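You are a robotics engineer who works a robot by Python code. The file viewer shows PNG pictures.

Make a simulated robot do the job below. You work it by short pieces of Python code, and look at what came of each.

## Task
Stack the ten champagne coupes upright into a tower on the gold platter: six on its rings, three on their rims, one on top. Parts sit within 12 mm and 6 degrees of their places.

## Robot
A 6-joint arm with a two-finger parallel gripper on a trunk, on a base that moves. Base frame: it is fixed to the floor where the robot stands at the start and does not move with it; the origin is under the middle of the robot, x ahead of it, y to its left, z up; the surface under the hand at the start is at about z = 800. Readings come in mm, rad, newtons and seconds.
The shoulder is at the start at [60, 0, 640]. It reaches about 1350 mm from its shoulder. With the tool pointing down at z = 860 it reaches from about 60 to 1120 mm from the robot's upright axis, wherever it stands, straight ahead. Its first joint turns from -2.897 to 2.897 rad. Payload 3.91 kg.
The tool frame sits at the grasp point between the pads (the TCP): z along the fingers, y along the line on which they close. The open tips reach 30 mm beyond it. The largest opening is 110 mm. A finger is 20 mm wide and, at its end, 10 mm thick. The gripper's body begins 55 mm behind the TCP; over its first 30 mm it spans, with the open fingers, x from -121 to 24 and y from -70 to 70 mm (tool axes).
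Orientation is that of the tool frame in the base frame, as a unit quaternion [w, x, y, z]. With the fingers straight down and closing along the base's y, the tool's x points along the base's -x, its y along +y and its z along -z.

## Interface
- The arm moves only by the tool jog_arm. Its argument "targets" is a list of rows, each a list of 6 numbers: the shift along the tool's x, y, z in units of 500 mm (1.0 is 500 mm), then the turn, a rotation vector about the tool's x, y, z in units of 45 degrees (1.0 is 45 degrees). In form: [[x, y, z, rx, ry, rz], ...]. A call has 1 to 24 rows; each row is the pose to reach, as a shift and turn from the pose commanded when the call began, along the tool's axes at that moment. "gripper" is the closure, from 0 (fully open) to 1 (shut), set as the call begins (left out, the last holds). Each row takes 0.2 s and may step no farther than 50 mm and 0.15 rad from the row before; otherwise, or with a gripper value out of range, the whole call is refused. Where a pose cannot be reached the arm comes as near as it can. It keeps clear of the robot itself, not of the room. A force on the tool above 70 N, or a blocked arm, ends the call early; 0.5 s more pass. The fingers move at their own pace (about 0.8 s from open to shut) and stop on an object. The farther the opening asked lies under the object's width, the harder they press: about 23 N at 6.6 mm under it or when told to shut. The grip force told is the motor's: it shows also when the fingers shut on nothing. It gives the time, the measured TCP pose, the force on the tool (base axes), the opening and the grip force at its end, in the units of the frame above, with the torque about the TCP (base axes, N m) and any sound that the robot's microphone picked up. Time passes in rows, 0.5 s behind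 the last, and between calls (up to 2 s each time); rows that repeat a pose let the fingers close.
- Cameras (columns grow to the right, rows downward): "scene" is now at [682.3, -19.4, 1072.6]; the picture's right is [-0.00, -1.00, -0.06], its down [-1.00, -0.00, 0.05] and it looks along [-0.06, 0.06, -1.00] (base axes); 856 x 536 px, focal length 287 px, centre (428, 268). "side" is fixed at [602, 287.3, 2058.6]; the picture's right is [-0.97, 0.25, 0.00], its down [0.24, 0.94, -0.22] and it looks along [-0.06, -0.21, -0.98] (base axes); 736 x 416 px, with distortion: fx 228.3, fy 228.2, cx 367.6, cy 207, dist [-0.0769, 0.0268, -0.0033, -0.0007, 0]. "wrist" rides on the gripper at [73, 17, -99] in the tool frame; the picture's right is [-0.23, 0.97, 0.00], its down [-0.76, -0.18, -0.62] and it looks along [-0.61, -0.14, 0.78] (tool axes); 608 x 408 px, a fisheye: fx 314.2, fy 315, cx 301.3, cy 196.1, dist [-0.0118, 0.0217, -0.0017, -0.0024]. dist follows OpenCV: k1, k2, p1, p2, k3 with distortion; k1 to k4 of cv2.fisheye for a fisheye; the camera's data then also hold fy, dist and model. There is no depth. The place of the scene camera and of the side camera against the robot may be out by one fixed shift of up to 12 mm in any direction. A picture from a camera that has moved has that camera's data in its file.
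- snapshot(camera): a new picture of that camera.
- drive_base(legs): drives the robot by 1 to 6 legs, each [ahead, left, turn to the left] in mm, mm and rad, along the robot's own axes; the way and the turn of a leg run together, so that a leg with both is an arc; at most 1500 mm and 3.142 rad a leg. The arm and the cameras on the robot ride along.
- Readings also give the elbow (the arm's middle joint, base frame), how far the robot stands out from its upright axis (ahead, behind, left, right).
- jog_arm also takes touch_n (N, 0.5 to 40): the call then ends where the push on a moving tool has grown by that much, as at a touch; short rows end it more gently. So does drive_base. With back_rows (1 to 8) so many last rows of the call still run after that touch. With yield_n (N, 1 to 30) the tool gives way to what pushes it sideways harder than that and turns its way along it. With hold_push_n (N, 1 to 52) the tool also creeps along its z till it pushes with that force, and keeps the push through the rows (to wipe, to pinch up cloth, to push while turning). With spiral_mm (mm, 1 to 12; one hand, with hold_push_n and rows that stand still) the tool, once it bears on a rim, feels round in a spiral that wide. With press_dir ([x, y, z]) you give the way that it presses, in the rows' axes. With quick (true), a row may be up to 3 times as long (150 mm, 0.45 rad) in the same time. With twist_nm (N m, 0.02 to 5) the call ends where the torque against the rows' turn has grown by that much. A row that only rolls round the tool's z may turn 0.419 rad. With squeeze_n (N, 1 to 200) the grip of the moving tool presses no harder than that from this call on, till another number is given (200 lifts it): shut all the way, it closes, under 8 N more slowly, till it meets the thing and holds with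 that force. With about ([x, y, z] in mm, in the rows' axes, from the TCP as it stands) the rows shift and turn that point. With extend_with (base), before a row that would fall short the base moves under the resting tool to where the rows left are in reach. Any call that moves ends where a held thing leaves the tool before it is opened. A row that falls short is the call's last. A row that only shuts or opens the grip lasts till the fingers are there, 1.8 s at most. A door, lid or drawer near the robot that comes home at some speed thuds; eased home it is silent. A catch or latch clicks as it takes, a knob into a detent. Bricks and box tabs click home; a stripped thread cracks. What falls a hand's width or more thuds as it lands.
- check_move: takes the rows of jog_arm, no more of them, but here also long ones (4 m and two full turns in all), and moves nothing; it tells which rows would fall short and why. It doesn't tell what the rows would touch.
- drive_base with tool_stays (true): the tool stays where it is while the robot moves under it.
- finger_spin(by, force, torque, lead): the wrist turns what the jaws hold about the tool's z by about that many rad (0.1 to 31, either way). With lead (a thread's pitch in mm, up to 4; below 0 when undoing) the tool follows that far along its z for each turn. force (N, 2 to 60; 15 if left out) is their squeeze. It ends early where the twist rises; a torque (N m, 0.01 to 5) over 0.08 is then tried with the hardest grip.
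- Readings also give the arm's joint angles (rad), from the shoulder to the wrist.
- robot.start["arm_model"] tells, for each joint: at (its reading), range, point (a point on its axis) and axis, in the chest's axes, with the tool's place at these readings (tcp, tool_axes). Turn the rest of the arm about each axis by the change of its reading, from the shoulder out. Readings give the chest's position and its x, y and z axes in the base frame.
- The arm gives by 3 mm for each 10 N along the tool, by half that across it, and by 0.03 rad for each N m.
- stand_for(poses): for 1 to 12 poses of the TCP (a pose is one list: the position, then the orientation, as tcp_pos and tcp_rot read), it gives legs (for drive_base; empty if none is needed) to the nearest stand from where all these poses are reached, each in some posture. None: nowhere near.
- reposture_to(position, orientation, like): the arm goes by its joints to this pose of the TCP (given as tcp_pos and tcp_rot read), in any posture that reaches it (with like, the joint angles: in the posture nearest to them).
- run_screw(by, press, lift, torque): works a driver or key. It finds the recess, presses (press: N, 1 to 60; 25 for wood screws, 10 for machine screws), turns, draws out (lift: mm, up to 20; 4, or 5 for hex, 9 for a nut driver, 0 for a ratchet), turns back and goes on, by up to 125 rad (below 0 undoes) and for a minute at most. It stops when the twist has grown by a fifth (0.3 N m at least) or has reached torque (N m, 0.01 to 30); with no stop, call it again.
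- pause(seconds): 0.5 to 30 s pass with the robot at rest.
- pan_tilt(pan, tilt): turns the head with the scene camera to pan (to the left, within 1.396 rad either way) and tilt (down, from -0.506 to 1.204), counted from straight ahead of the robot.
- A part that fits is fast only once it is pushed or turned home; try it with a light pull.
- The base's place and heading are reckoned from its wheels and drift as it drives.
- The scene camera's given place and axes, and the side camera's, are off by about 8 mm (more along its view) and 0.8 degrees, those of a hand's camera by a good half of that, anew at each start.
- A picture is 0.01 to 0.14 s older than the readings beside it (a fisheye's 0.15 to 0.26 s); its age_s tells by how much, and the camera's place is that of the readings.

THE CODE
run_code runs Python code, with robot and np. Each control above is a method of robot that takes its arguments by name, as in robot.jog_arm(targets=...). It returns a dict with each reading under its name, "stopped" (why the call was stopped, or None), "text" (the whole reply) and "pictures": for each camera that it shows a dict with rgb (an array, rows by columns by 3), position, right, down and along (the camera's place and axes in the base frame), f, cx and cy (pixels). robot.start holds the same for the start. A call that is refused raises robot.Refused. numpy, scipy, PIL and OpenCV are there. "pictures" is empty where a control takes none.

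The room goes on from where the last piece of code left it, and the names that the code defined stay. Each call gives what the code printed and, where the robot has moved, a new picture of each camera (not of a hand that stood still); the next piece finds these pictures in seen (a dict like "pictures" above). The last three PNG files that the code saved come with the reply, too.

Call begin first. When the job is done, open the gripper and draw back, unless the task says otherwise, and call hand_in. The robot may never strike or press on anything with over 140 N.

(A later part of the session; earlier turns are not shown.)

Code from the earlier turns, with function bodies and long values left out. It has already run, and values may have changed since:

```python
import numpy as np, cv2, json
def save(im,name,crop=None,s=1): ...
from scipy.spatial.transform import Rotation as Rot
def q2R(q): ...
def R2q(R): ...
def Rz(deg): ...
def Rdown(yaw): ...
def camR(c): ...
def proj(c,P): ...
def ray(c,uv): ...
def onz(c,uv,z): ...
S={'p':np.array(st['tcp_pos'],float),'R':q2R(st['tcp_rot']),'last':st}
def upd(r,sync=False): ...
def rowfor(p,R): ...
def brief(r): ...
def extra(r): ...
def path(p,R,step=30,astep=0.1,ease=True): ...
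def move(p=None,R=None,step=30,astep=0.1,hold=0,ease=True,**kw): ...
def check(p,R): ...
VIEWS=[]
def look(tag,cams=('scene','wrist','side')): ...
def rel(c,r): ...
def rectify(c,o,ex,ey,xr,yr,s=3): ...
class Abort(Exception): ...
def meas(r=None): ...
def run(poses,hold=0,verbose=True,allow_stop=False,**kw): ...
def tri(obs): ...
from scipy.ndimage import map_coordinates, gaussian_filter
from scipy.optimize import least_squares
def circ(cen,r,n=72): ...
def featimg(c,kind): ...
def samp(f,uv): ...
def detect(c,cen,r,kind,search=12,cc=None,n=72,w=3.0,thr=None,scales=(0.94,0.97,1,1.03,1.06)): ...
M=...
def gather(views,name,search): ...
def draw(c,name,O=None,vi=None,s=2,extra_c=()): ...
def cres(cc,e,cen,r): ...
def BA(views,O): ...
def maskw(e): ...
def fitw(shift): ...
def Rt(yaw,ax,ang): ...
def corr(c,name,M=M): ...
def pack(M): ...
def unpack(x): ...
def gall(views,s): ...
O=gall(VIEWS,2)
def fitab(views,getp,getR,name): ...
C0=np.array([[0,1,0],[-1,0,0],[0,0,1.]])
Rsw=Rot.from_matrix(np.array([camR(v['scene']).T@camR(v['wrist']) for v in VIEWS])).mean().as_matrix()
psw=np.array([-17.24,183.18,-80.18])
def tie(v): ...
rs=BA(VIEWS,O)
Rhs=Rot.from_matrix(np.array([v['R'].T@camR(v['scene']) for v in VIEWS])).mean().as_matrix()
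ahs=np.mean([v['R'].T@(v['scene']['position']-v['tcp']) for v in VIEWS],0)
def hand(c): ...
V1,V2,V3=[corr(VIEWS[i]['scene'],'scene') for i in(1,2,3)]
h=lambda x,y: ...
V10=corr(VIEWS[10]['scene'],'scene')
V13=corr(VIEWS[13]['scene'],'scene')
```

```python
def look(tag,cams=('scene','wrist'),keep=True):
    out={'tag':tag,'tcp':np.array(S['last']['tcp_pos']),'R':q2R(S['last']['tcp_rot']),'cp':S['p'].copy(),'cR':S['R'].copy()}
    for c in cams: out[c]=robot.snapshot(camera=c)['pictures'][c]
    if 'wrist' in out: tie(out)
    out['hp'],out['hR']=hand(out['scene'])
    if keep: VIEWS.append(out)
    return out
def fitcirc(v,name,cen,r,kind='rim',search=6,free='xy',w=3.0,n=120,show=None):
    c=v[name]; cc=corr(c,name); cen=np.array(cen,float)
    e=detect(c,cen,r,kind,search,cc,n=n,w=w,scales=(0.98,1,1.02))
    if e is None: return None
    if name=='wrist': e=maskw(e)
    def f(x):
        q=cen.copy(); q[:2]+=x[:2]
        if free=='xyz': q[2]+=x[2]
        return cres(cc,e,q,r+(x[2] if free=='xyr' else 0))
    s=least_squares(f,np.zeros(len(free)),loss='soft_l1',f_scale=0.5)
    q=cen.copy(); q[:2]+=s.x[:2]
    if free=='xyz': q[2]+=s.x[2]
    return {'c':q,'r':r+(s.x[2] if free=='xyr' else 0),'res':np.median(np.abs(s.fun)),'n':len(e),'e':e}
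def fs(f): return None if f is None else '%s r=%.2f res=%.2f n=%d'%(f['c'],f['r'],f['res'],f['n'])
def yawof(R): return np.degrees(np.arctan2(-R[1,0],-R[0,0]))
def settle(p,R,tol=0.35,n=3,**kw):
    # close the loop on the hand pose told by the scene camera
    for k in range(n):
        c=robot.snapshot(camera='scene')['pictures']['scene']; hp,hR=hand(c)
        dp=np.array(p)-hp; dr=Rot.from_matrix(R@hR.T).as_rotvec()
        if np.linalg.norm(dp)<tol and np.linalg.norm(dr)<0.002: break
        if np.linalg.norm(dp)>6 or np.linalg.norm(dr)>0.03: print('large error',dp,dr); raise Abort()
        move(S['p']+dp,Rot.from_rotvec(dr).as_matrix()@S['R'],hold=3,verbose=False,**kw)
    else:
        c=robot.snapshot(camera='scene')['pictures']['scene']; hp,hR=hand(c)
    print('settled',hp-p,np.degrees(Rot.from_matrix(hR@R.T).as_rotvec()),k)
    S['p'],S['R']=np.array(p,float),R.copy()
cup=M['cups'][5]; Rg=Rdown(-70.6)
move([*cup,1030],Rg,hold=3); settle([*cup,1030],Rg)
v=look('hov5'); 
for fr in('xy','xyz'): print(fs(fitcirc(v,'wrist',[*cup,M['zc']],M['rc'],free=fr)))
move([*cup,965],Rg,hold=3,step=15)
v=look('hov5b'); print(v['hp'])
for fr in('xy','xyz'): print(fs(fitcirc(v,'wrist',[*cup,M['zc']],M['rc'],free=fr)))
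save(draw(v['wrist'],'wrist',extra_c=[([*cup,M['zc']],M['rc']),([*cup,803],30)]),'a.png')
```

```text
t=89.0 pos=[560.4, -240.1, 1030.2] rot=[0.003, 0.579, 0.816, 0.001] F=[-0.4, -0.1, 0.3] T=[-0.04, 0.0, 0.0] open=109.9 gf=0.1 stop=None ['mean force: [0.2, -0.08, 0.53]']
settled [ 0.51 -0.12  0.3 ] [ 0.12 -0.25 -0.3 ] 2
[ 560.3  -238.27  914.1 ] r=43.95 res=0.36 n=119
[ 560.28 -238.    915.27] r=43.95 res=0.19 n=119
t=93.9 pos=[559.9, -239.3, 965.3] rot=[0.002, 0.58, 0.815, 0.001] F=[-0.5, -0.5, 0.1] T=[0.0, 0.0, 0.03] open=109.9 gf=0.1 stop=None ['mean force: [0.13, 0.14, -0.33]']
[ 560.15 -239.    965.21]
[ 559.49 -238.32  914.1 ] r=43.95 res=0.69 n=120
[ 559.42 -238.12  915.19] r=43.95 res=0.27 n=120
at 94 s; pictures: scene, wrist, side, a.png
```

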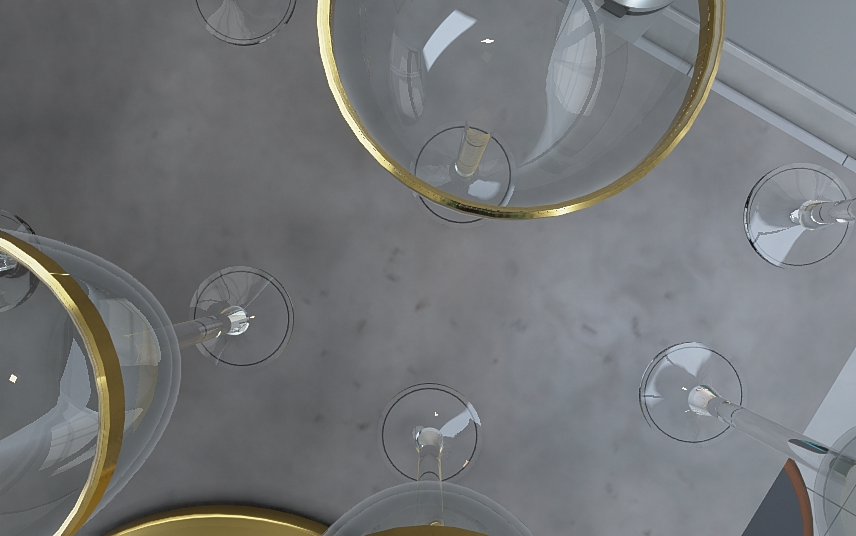

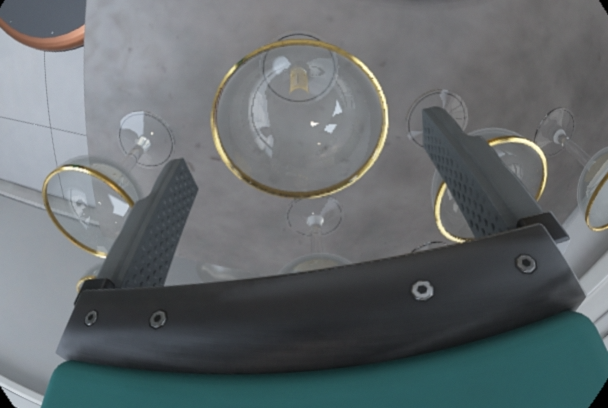

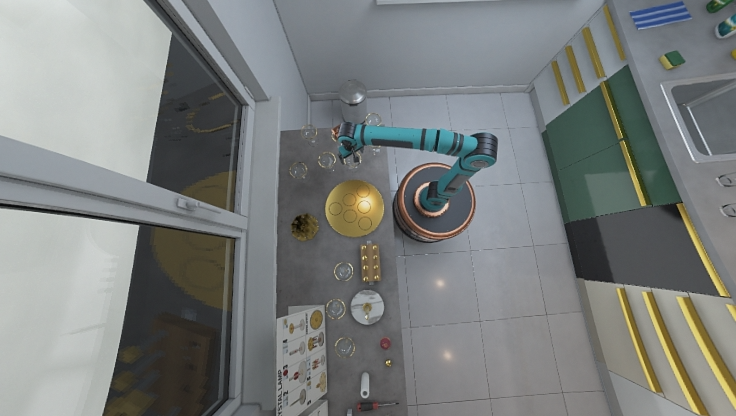

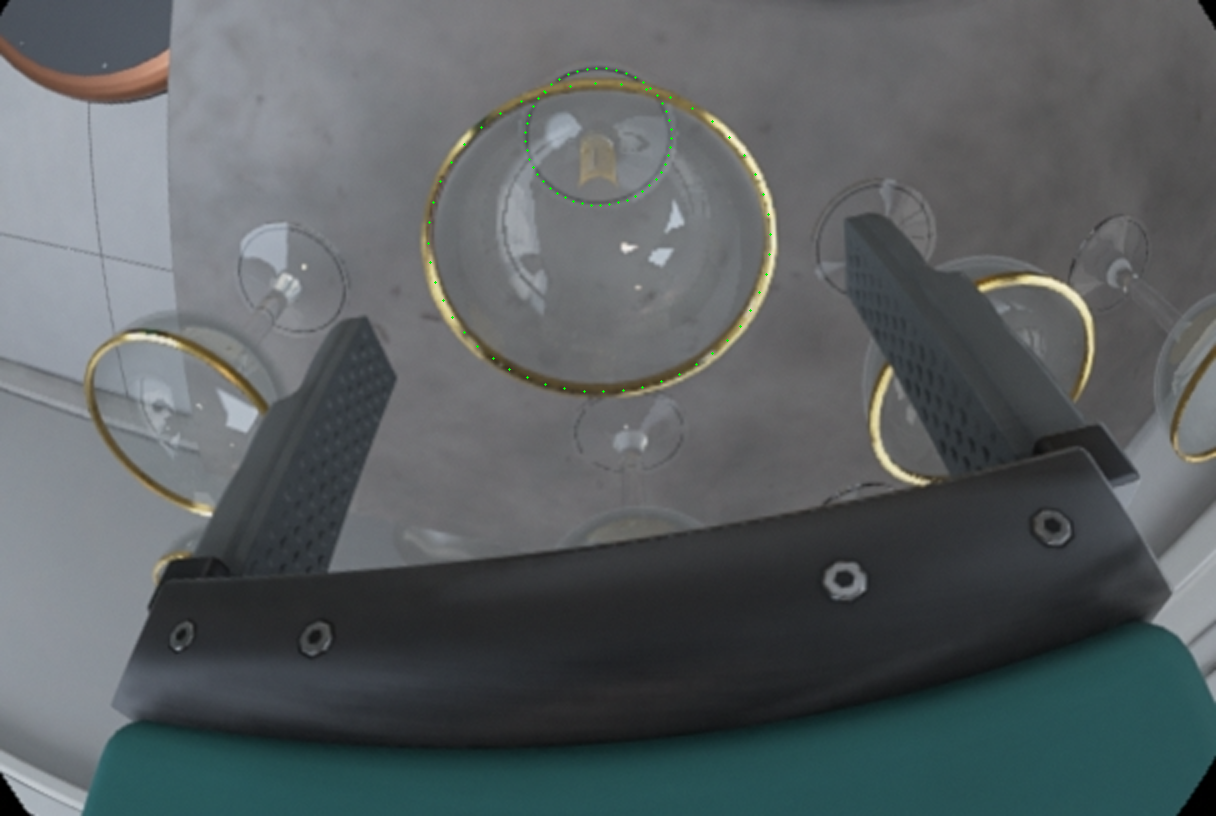

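```python
print(fs(fitcirc(v,'wrist',[*cup,M['zc']],M['rc'],free='xyr')))
tgt=np.array([559.6,-238.0,912])
move(tgt,Rg,hold=3,step=8,touch_n=4)
v=look('at5'); print(v['hp'],np.degrees(Rot.from_matrix(v['hR']@Rg.T).as_rotvec()))
for fr in('xy','xyz','xyr'): print(fs(fitcirc(v,'wrist',[*cup,M['zc']],44.3,free=fr,w=5)))
print('foot',fs(fitcirc(v,'wrist',[*cup,803],30,'ring',free='xyr',search=3)),fs(fitcirc(v,'scene',[*cup,803],30,'ring',free='xyr',search=3)))
save(draw(v['wrist'],'wrist',extra_c=[([*cup,M['zc']],44.3),([*cup,803],30)]),'a.png')
```

```text
[ 559.48 -238.64  914.1 ] r=44.28 res=0.27 n=120
t=97.2 pos=[560.0, -237.9, 912.0] rot=[0.002, 0.58, 0.815, 0.001] F=[-0.7, 0.7, -0.6] T=[0.0, 0.0, -0.01] open=109.9 gf=0.0 stop=None ['mean force: [-0.05, 0.02, -0.06]']
[ 560.16 -238.19  912.3 ] [ 0.12 -0.25 -0.29]
[ 560.22 -238.49  914.1 ] r=44.30 res=1.60 n=89
[ 560.31 -238.82  912.95] r=44.30 res=0.95 n=89
[ 560.2  -237.93  914.1 ] r=43.75 res=0.95 n=89
foot [ 559.81 -237.78  803.  ] r=29.26 res=0.07 n=103 [ 559.93 -239.96  803.  ] r=29.25 res=0.10 n=76
at 97 s; pictures: scene, wrist, side, a.png
```

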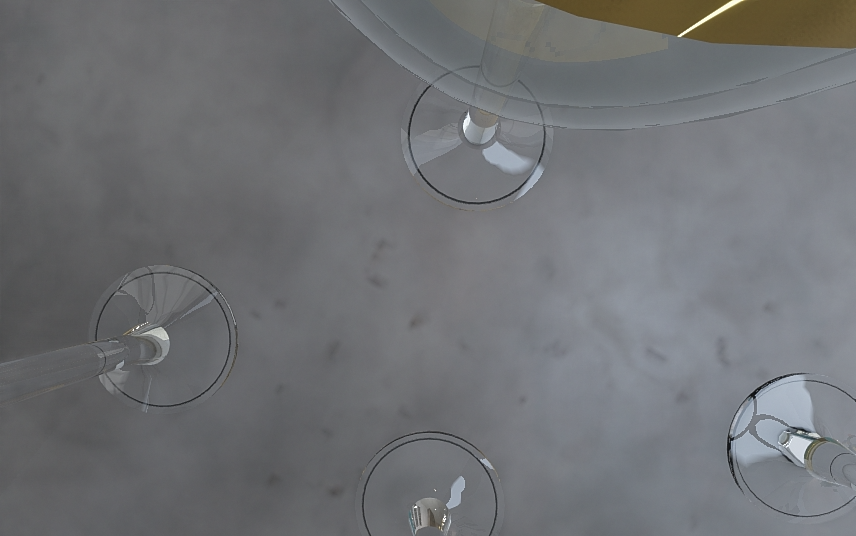

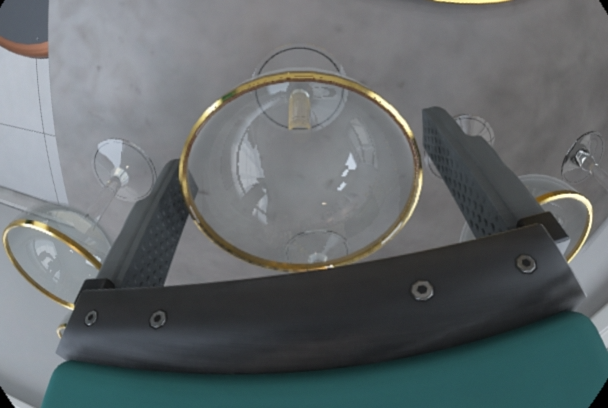

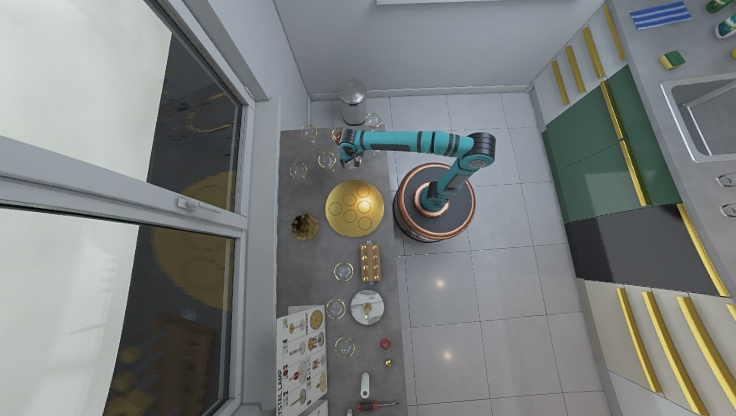

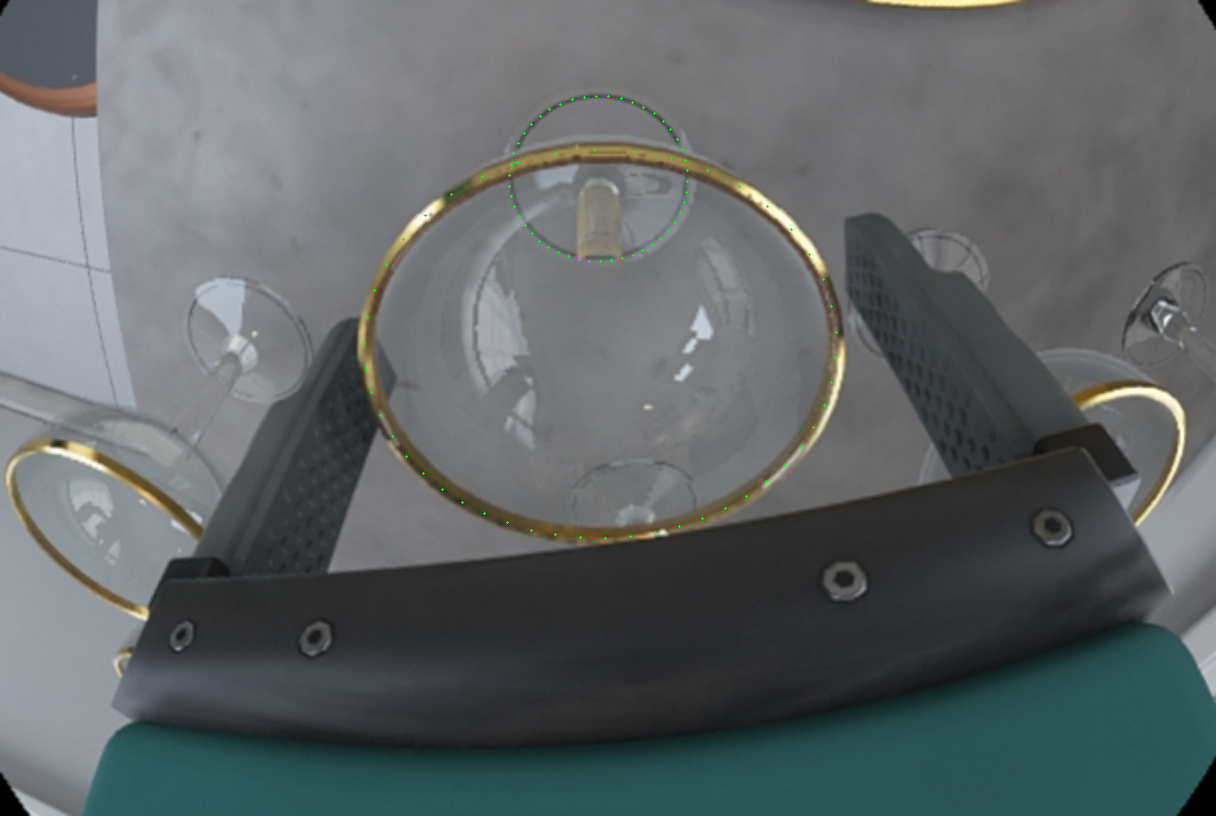

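```python
def featimg(c,kind):
    key='_f'+kind
    if key not in c:
        im=c['rgb'].astype(float)
        if kind=='ring':
            g=np.log(im.mean(2)+10); f=gaussian_filter(g,2.5)-gaussian_filter(g,0.7)
        elif kind=='rim':
            g=(0.5*(im[...,0]+im[...,1])-im[...,2]); f=(gaussian_filter(g,0.8)-gaussian_filter(g,4))/100
        else: # wide gold band: clipped chroma
            g=(0.5*(im[...,0]+im[...,1])-im[...,2])/(im.mean(2)+30); g=np.clip(g,0,0.3); f=(gaussian_filter(g,2.0)-gaussian_filter(g,8))*2
        c[key]=f
    return c[key]
ZF,RF=801.1,29.6
def footfit(v,cen,names=('wrist','scene'),search=4,freez=True):
    obs=[]
    for nm in names:
        cc=corr(v[nm],nm); e=detect(v[nm],cen,RF,'ring',search if nm=='wrist' else search*1.5,cc,n=120,w=2.5,scales=(0.98,1,1.02),thr=0.03)
        if e is not None: obs.append((cc,e))
    if not obs: return None
    cen=np.array(cen,float)
    f=lambda x: np.concatenate([cres(cc,e,cen+x,RF) for cc,e in obs]+[[x[2]*(0.3 if (freez and len(obs)==2) else 100)]])
    s=least_squares(f,np.zeros(3),loss='soft_l1',f_scale=0.3)
    return {'c':cen+s.x,'r':RF,'res':np.median(np.abs(s.fun)),'n':sum(len(e) for _,e in obs)}
def inhand(v,dz_rim=2.1,dz_foot=-110.9,show=False):
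    hp=v['hp']
    f1=fitcirc(v,'wrist',hp+[0,0,dz_rim],44.0,'band',free='xyz',w=6,search=6)
    f2=footfit(v,hp+[0,0,dz_foot])
    T=lambda f: None if f is None else v['hR'].T@(f['c']-hp)
    print(' hand',hp,'| rim',fs(f1),'tool',T(f1),'\n   foot',fs(f2),'tool',T(f2))
    if show:
        save(draw(v['wrist'],'wrist',extra_c=[(f['c'],f['r']) for f in(f1,f2) if f]),'a.png')
    return f1,f2
inhand(v)
def grip(g,n=5,**kw): return run([(S['p'],S['R'])]*n,gripper=g,**kw)
grip(1-97/110)
grip(1.0,n=10,squeeze_n=7)
v=look('grip5'); inhand(v,show=True)
```

```text
hand [ 560.16 -238.19  912.3 ] | rim [ 560.11 -238.64  913.43] r=44.00 res=0.33 n=93 tool [-0.4  -0.18 -1.13] 
   foot [ 559.56 -238.53  801.14] r=29.60 res=0.23 n=179 tool [ -0.18  -1.2  111.16]
t=98.5 pos=[560.1, -237.9, 912.3] rot=[0.0, 0.58, 0.815, 0.001] F=[0.0, 0.6, 0.9] T=[-0.02, 0.03, -0.02] open=97.2 gf=0.1 stop=None ['mean force: [0.07, 0.26, -0.02]']
t=101.3 pos=[559.4, -238.9, 911.7] rot=[0.0, 0.58, 0.815, 0.004] F=[0.9, 0.9, 1.2] T=[0.01, -0.05, 0.02] open=89.6 gf=6.9 stop=None ['mean force: [0.35, 0.07, 0.61]']
 hand [ 559.98 -238.22  912.19] | rim [ 560.65 -238.51  913.26] r=44.00 res=0.35 n=94 tool [-0.48  0.55 -1.08] 
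   foot [ 559.88 -238.56  801.11] r=29.60 res=0.20 n=180 tool [ -0.73  -0.81 111.07]
at 101 s; pictures: scene, wrist, side, a.png
```

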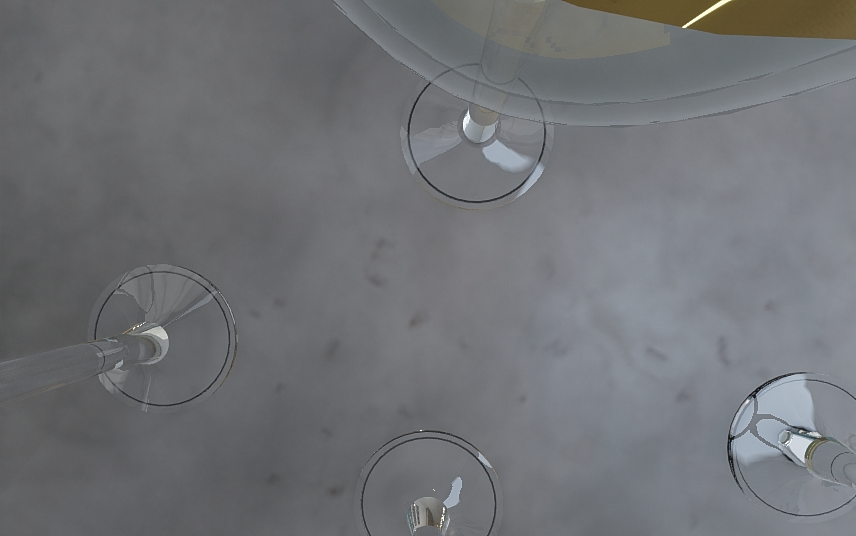

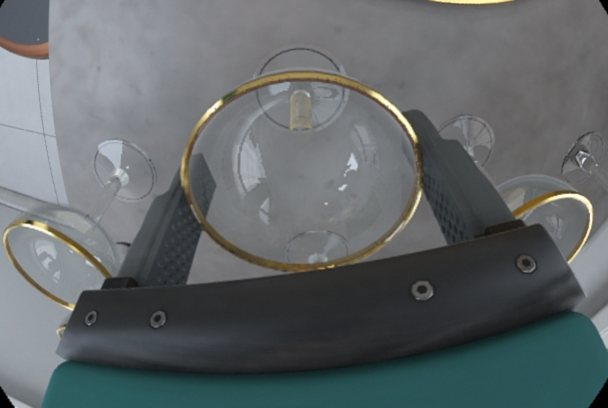

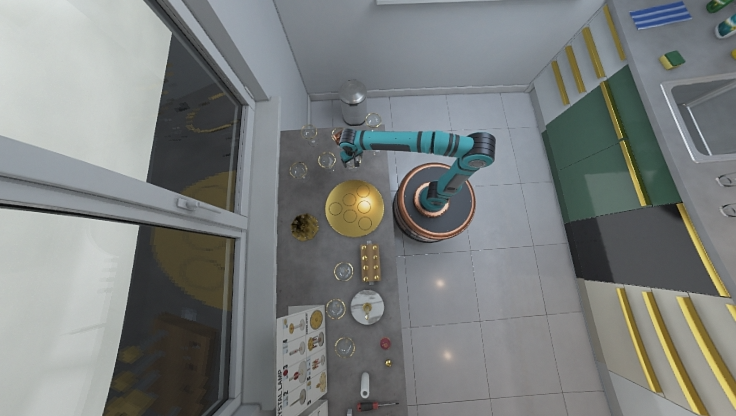

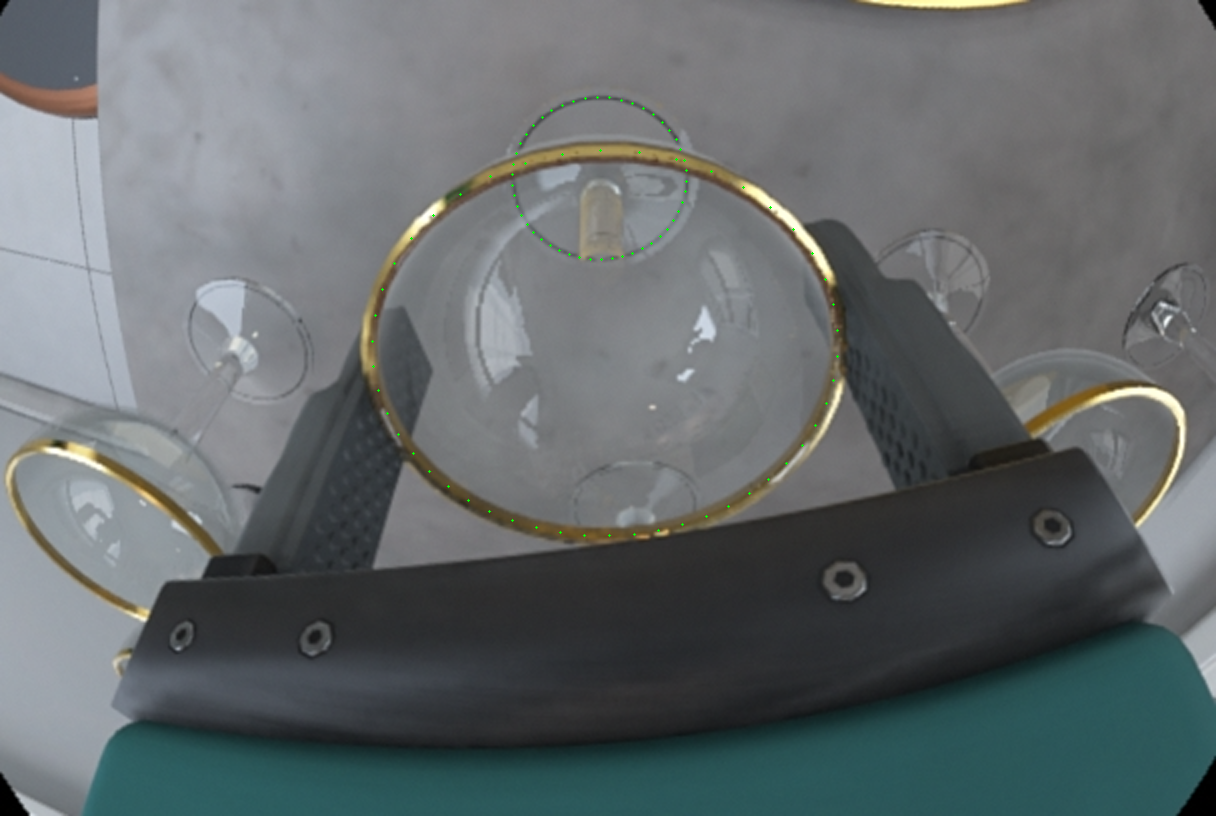

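```python
move(S['p']+[0,0,4],step=1,ease=False,hold=2)
move(S['p']+[0,0,36],step=8,hold=3)
r=robot.pause(seconds=3); upd(r); print(r['text'])
v=look('lift5'); f1,f2=inhand(v,dz_rim=1.1,dz_foot=-111,show=True)
```

```text
t=102.6 pos=[559.3, -238.1, 914.6] rot=[-0.001, 0.58, 0.815, 0.003] F=[0.2, 0.4, -1.3] T=[-0.02, 0.0, -0.01] open=89.6 gf=6.4 stop=None ['mean force: [-0.17, -0.53, -1.24]']
t=104.9 pos=[560.8, -238.2, 951.9] rot=[-0.001, 0.58, 0.815, 0.003] F=[0.0, 0.5, -1.2] T=[0.0, 0.0, 0.02] open=89.6 gf=6.6 stop=None ['mean force: [-0.12, 0.21, -1.2]']
time: 107.9
tcp_pos: [560.8, -238.2, 951.8]
tcp_rot: [-0.001, 0.58, 0.815, 0.003]
wrist_force: [-0.9, 1.3, -1.7]
mean force: [0.1, -0.1, -1.33]
ft_torque: [-0.02, 0.0, 0.01]
opening: 89.6
gripper_force: 6.7
joint angles: [0.447, -0.066, 0.0, 1.859, 0.005, 1.347, 0.791]
elbow: [64.9, -0.6, 1235.2]
robot x, y, heading: [-2.8, -0.9, -0.002]
stands out: [634.0, 305.0, 305.0, 370.0]
chest position: [61.8, -0.5, 638.5]
chest axes: [[1.0, 0.0, -0.0026], [0.0, 1.0, 0.0008], [0.0026, -0.0008, 1.0]]
head pan, tilt: [0.0, 0.002]
 hand [ 560.42 -238.04  952.08] | rim [ 560.98 -238.34  953.16] r=44.00 res=0.31 n=94 tool [-0.46  0.44 -1.07] 
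   foot None tool None
at 108 s; pictures: scene, wrist, side, a.png
```

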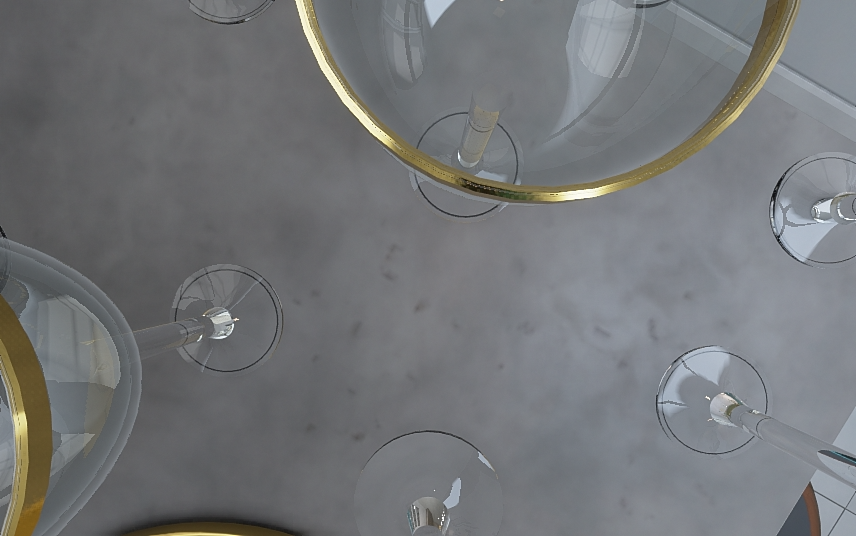

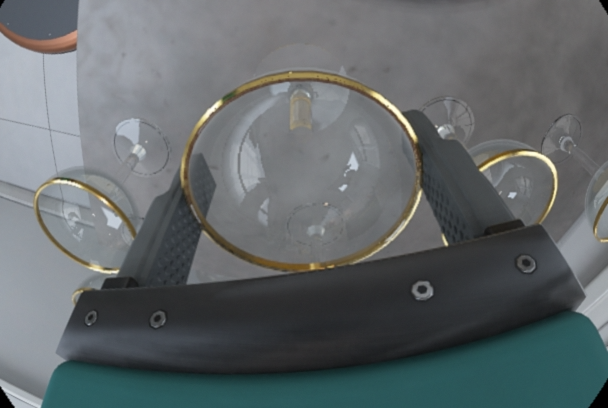

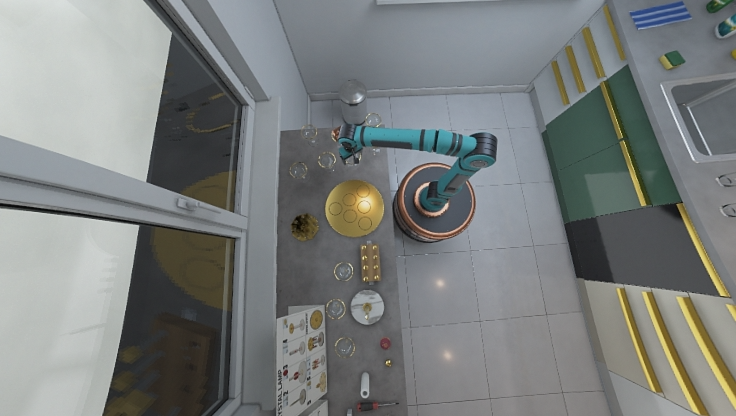

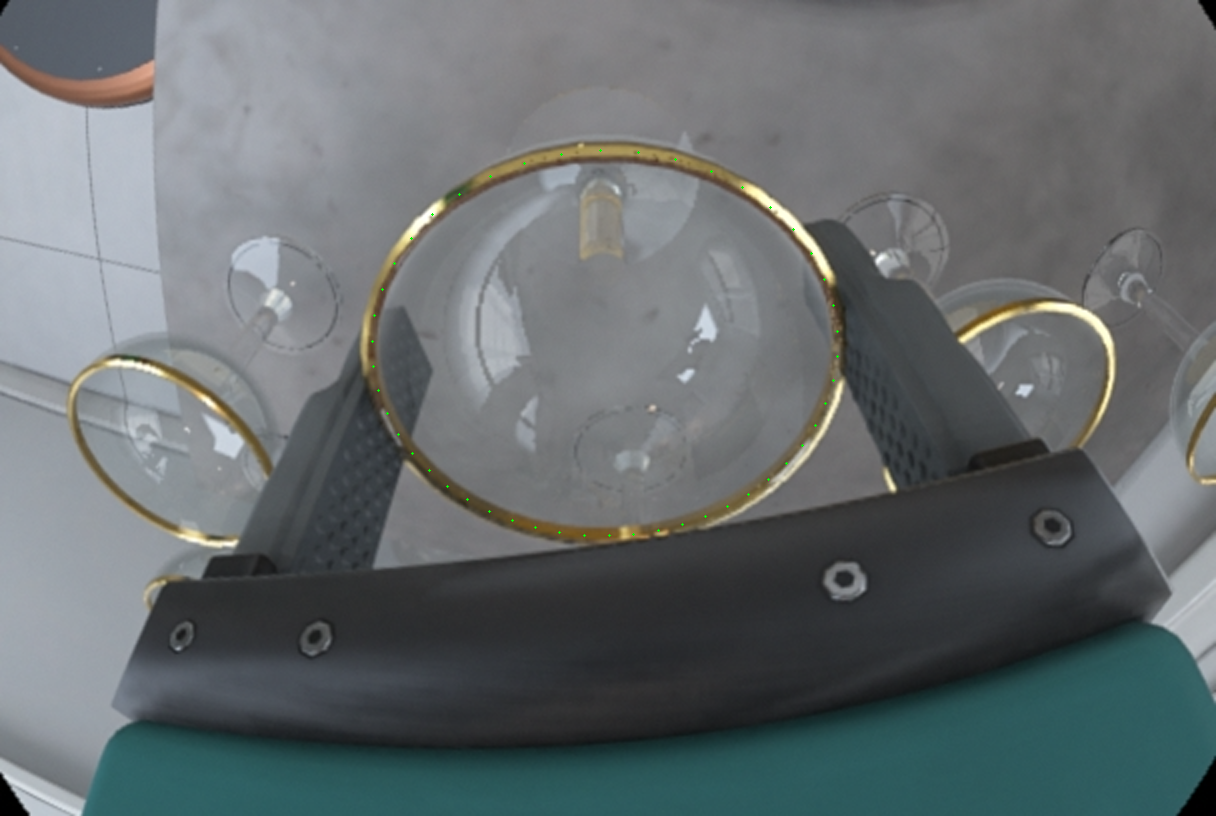

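```python
CEN=M['rings'].mean(0); K=96/93.05
T1=CEN+(M['rings']-CEN)*K
print(CEN,T1,[round(np.linalg.norm(T1[a]-T1[b]),2) for a,b in[(0,1),(0,2),(1,2),(1,3),(1,4),(2,4),(2,5),(3,4),(4,5)]])
def mforce(sec=1.5):
    r=robot.pause(seconds=sec); upd(r); return np.array(r['mean force'])
def hp_now():
    return hand(robot.snapshot(camera='scene')['pictures']['scene'])
def setdown(zmin,dz=0.4,thr=-0.1):
    while True:
        F=mforce(); hp,_=hp_now(); print('  cmd z %.2f hand %s F %s'%(S['p'][2],hp,F))
        if F[2]>thr: return True
        if np.hypot(F[0],F[1])>1.2: print('side force'); raise Abort()
        if S['p'][2]-dz<zmin: print('no contact'); raise Abort()
        move(S['p']-[0,0,dz],step=0.5,ease=False,verbose=False)
move([*T1[2],952],Rg,step=20,hold=2)
move([*T1[2],928],Rg,step=6,hold=3)
v=look('pl5'); f1,f2=inhand(v,dz_rim=1.1,dz_foot=-111,show=True)
print(fs(fitcirc(v,'scene',[*M['rings'][5],M['zr']],M['rr'],'ring',free='xyz')),M['rings'][5])
```

```text
[611.8    0.86] [[720.68 -19.63]
 [647.95  42.89]
 [630.22 -51.4 ]
 [575.04 105.38]
 [557.33  11.09]
 [539.57 -83.17]] [np.float64(95.91), np.float64(95.88), np.float64(95.95), np.float64(96.03), np.float64(96.04), np.float64(96.01), np.float64(96.05), np.float64(95.94), np.float64(95.91)]
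t=111.0 pos=[632.4, -51.3, 952.6] rot=[-0.001, 0.58, 0.814, 0.001] F=[0.9, 0.5, -1.2] T=[0.04, 0.02, 0.01] open=89.6 gf=6.7 stop=None ['mean force: [-0.04, 0.44, -0.95]']
t=113.1 pos=[632.8, -52.1, 929.3] rot=[0.0, 0.58, 0.814, 0.002] F=[0.6, 0.6, -0.7] T=[-0.01, -0.03, 0.0] open=89.6 gf=6.4 stop=None ['mean force: [-0.22, -0.3, -0.98]']
 hand [632.42 -51.46 929.92] | rim [632.84 -51.84 930.7 ] r=44.00 res=0.42 n=69 tool [-0.5   0.28 -0.79] 
   foot None tool None
[541.88 -80.7  810.46] r=35.82 res=0.08 n=80 [541.79 -80.58]
at 113 s; pictures: scene, wrist, side, a.png
```

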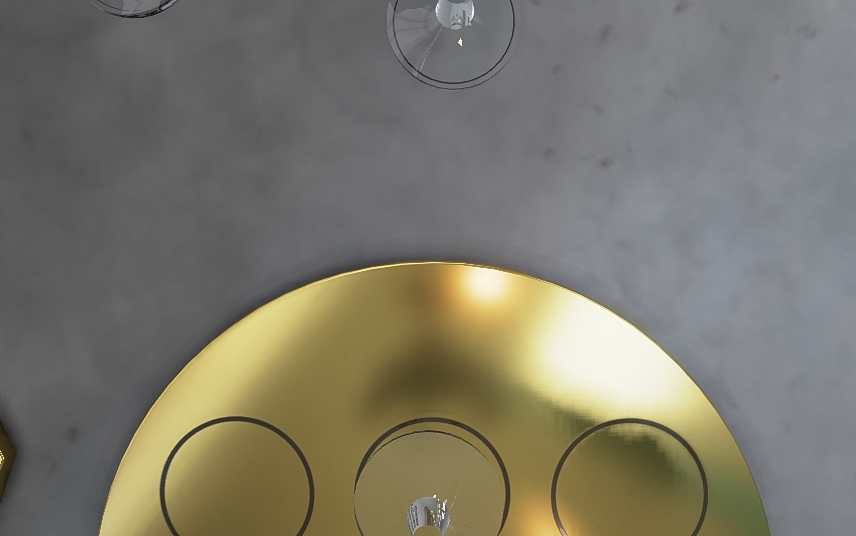

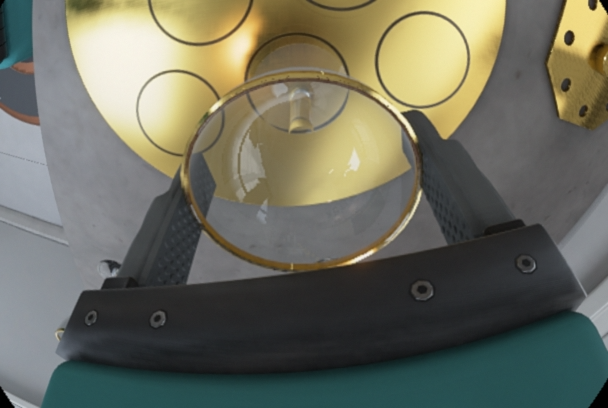

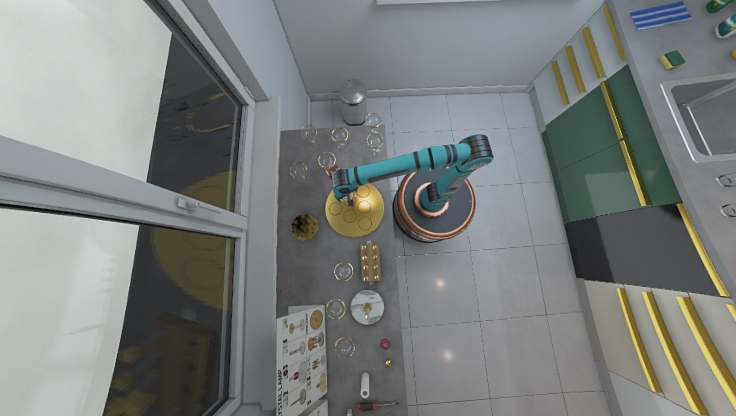

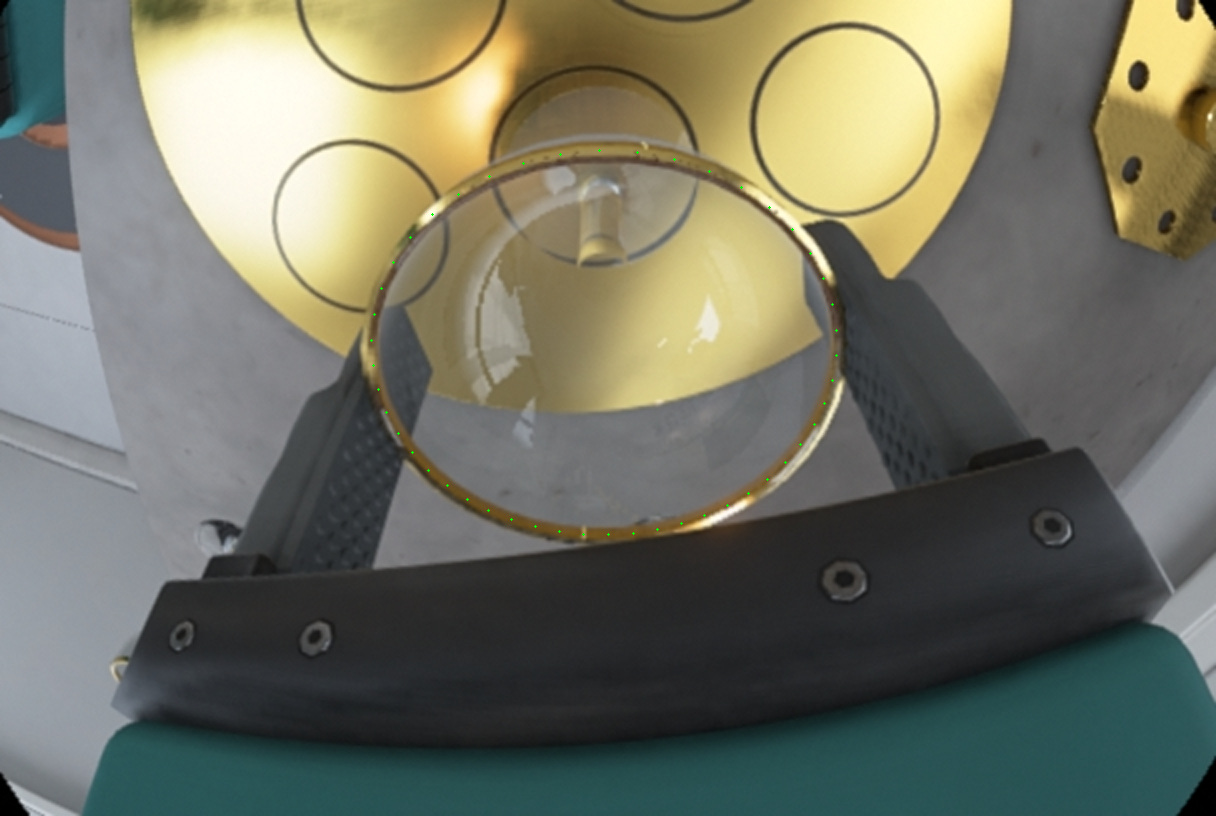

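```python
def servo(p,R,off=np.zeros(3),tol=0.45,n=5,zt=1.0):
    # bring the tool point 'off' (xy) over p, TCP to height p[2]
    p=np.array(p,float)
    for k in range(n+1):
        hp,hR=hp_now(); q=hp+hR@off; d=np.r_[p[:2]-q[:2],p[2]-hp[2]]
        dr=Rot.from_matrix(R@hR.T).as_rotvec()
        if np.linalg.norm(d)>8 or np.linalg.norm(dr)>0.03: print('large error',d,dr); raise Abort()
        if (np.linalg.norm(d[:2])<tol and abs(d[2])<zt and (k>0 or np.linalg.norm(dr)<0.004)) or k==n: break
        S['p']=hp.copy()
        if k==0:
            S['R']=Rot.from_rotvec(-0.7*dr).as_matrix()@R
            d=np.r_[p[:2]-(hp+R@off)[:2],d[2]]
        move(hp+d*(1 if k<2 else 0.7),R,hold=2,verbose=False,step=3)
    S['p']=hp.copy()
    print(' servo: err',-d,'tilt',np.degrees(-dr),'iters',k)
    return hp,hR
foot_t=np.array([-0.73,-0.81,111.07])
servo([*T1[2],925],Rg,foot_t)
move(S['p']*[1,1,0]+[0,0,923.5],step=0.5,ease=False,hold=1)
setdown(918)
v=look('down5'); f1,f2=inhand(v,dz_rim=1.1,dz_foot=-111,show=True)
```

```text
servo: err [-0.39  0.15 -0.77] tilt [ 0.23 -0.07 -0.3 ] iters 1
t=115.3 pos=[629.8, -49.5, 922.2] rot=[0.0, 0.58, 0.814, 0.002] F=[-0.7, 0.4, -0.5] T=[-0.03, 0.03, -0.01] open=89.6 gf=6.8 stop=None []
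  cmd z 923.50 hand [629.92 -50.35 923.72] F [ 0.07  0.15 -1.12]
  cmd z 923.10 hand [630.82 -50.45 923.12] F [-0.21  0.03 -1.27]
  cmd z 922.70 hand [630.42 -50.06 922.52] F [-0.01  0.06 -1.2 ]
  cmd z 922.30 hand [630.42 -50.55 922.23] F [-0.12  0.11 -0.58]
  cmd z 921.90 hand [630.42 -50.56 922.22] F [ 0.14  0.04 -0.34]
  cmd z 921.50 hand [630.43 -50.55 922.23] F [-0.03  0.15 -0.31]
  cmd z 921.10 hand [630.33 -50.86 922.19] F [-0.49  0.75  2.73]
 hand [630.33 -50.86 922.19] | rim [630.77 -51.28 922.89] r=44.00 res=0.50 n=73 tool [-0.54  0.29 -0.7 ] 
   foot [630.18 -53.66 815.7 ] r=29.60 res=1.02 n=112 tool [ -2.94  -1.58 106.48]
at 128 s; pictures: scene, wrist, side, a.png
```

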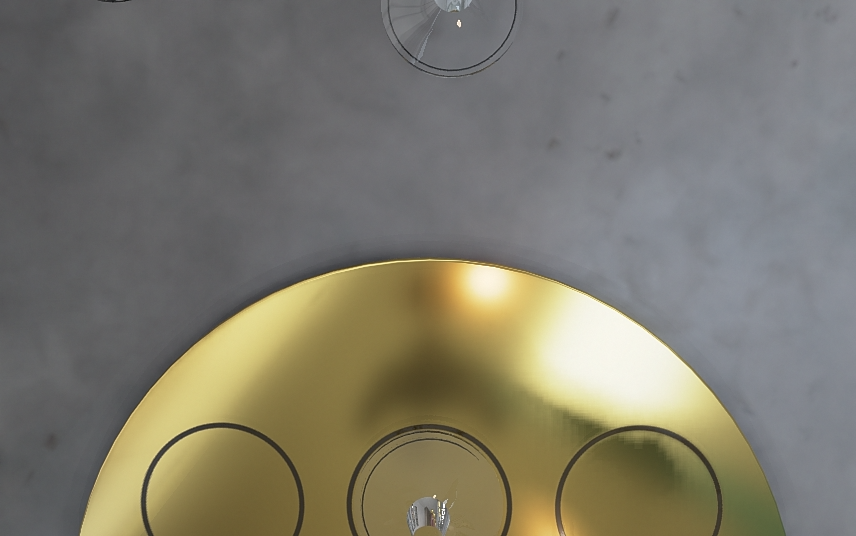

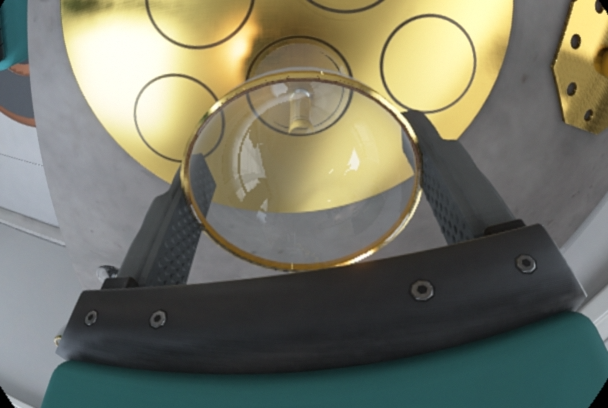

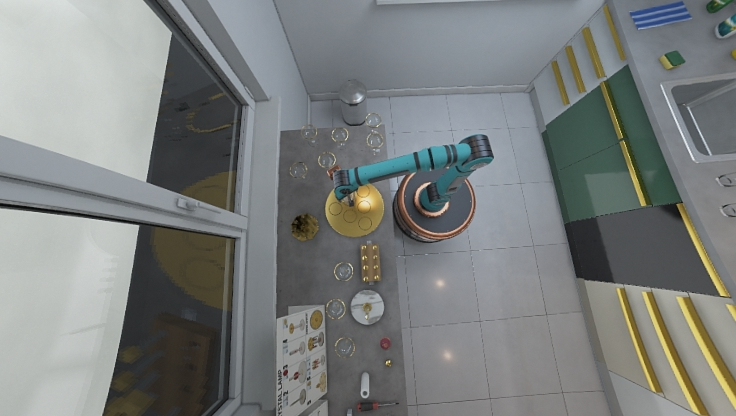

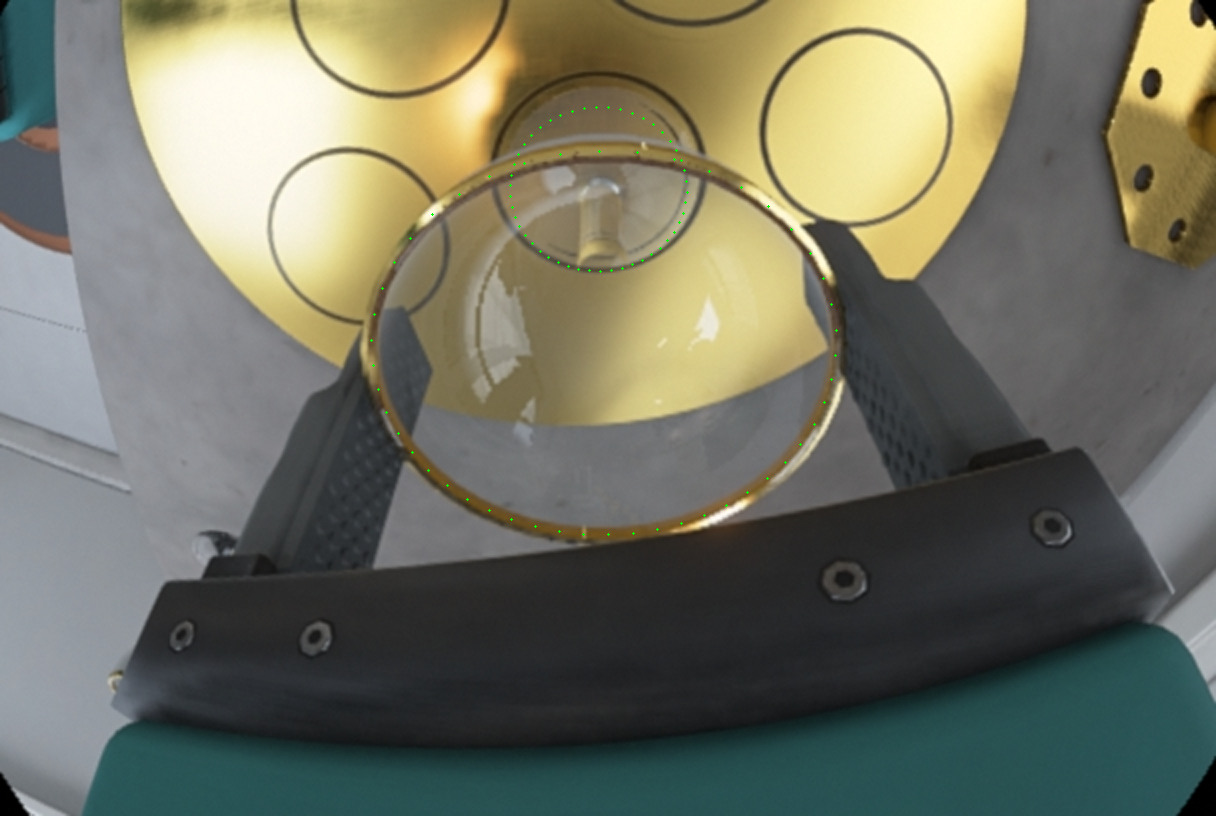

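```python
grip(1-96/110,n=3); grip(1-106/110,n=3)
move(S['p']+[0,0,70],step=10,hold=1)
move([560,-20,1130],Rdown(-40),hold=3)
v=look('chk1')
for nm in('scene','wrist'): print(nm,fs(fitcirc(v,nm,[*T1[2],M['zc']+10],M['rc'],free='xyz')),T1[2])
print(fs(footfit(v,[*T1[2],811.1],search=1)))
```

```text
t=129.1 pos=[629.6, -50.5, 922.4] rot=[-0.001, 0.58, 0.815, 0.002] F=[-0.4, -0.7, 0.0] T=[0.01, 0.01, 0.0] open=95.8 gf=0.1 stop=None ['mean force: [0.04, -0.1, -0.11]']
t=130.1 pos=[630.5, -51.0, 922.3] rot=[-0.001, 0.58, 0.815, 0.003] F=[1.1, 0.3, 0.4] T=[-0.02, -0.03, 0.01] open=105.5 gf=0.1 stop=None ['mean force: [-0.01, -0.14, 0.22]']
t=132.5 pos=[629.0, -50.8, 990.7] rot=[-0.001, 0.58, 0.815, 0.003] F=[-0.2, 0.7, -0.4] T=[0.01, 0.01, 0.03] open=105.5 gf=0.2 stop=None []
t=135.0 pos=[558.7, -19.5, 1129.8] rot=[0.003, 0.345, 0.938, -0.003] F=[0.0, -1.0, 0.4] T=[-0.03, 0.02, 0.01] open=105.5 gf=0.0 stop=None ['mean force: [0.05, -0.16, 0.12]']
scene [630.54 -53.77 931.47] r=43.95 res=0.75 n=49 [630.22 -51.4 ]
wrist None [630.22 -51.4 ]
[630.19 -51.55 810.7 ] r=29.60 res=0.18 n=166
at 135 s; pictures: scene, wrist, side
```

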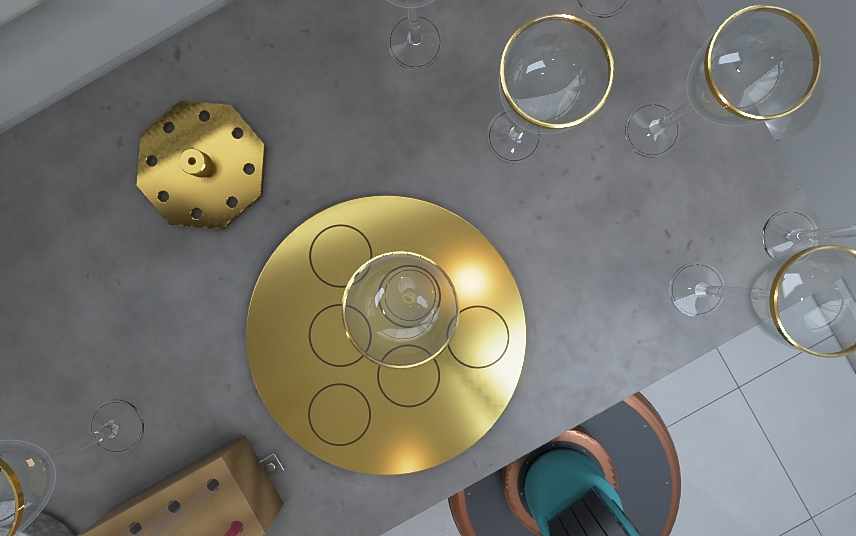

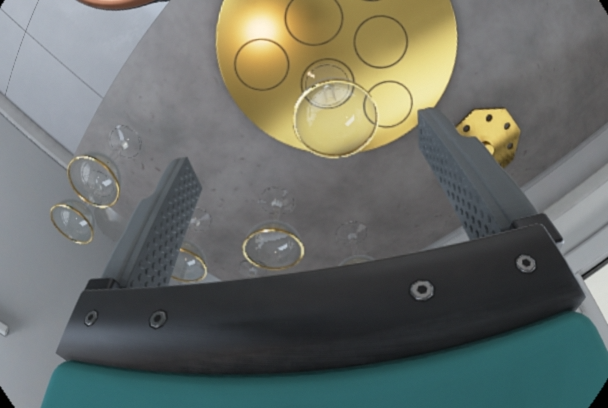

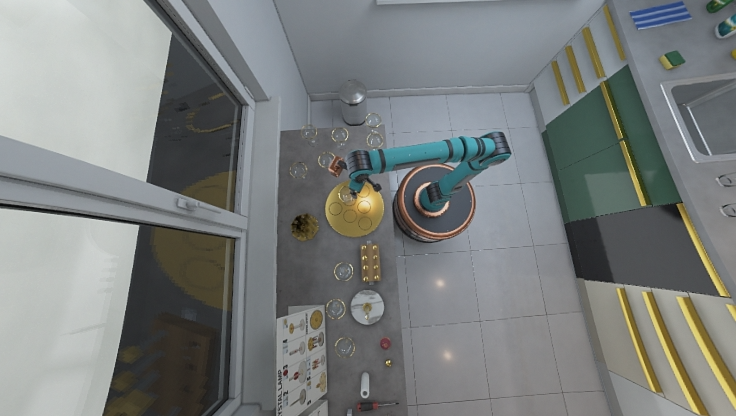

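```python
PLACED={'r2':np.array([630.19,-51.55])}
H={}
def go(p,R=None,**kw):
    R=S['R'] if R is None else R
    t=check(p,R)
    if 'every row' not in t: print(p,t); raise Abort()
    kw.setdefault('verbose',False)
    return move(p,R,**kw)
def hover(xy,yaw,z=965):
    R=Rdown(yaw)
    go([*xy,z],R,step=15,hold=2,gripper=0.0)
    v=look('hover',keep=False)
    f1=fitcirc(v,'wrist',[*xy,M['zc']],44.3,free='xy',search=8)
    f2=footfit(v,[*(f1['c'][:2] if f1 else xy),ZF])
    print(' hover rim',fs(f1),'\n   foot',fs(f2))
    c=f2['c'][:2] if (f2 and f2['res']<0.4 and np.linalg.norm(f2['c'][:2]-f1['c'][:2])<1.5) else f1['c'][:2]
    if np.linalg.norm(c-xy)>4: print('far from expected'); raise Abort()
    return c
def pick(c,yaw):
    R=Rdown(yaw)
    servo([*c,955],R,tol=0.8,zt=2)
    move([*c,912],R,step=8,hold=2,touch_n=4,verbose=False)
    servo([*c,912],R,tol=0.45,zt=0.8)
    grip(1-97/110,verbose=False)
    r=grip(1.0,n=10,squeeze_n=7)
    if not 87.5<r['opening']<91.5: raise Abort()
    v=look('grip',keep=False); f1,f2=inhand(v,dz_rim=1.1,dz_foot=-111)
    foot=f2['c'].copy() if f2 and f2['res']<0.5 else np.r_[c,ZF]
    foot[2]=ZF
    H['foot_t']=v['hR'].T@(foot-v['hp']); H['z']=v['hp'][2]; H['R']=Rz(-yaw)@v['hR']; H['rim_t']=v['hR'].T@(f1['c']-v['hp'])
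    move(S['p']+[0,0,4],step=1,ease=False,hold=1,verbose=False)
    move(S['p']+[0,0,26],step=8,hold=2,verbose=False)
    F=mforce(2); v=look('lift',keep=False)
    f1=fitcirc(v,'wrist',v['hp']+[0,0,1.1],44.0,'band',free='xyz',w=6,search=6)
    print(' lifted F',F,'rim in tool',v['hR'].T@(f1['c']-v['hp']),'was',H['rim_t'],'foot',H['foot_t'])
    if not -1.8<F[2]<-0.8: raise Abort()
c7=M['cups'][7]
go([*S['p'][:2],1130],Rdown(0),astep=0.12)
go([740,150,1110],Rdown(-10)); go([*c7,1080],Rdown(-10))
c=hover(c7,-10)
```

```text
hover rim [736.93 323.41 914.1 ] r=44.30 res=0.44 n=114 
   foot [736.24 323.45 801.07] r=29.60 res=0.20 n=195
at 146 s; pictures: scene, wrist, side
```

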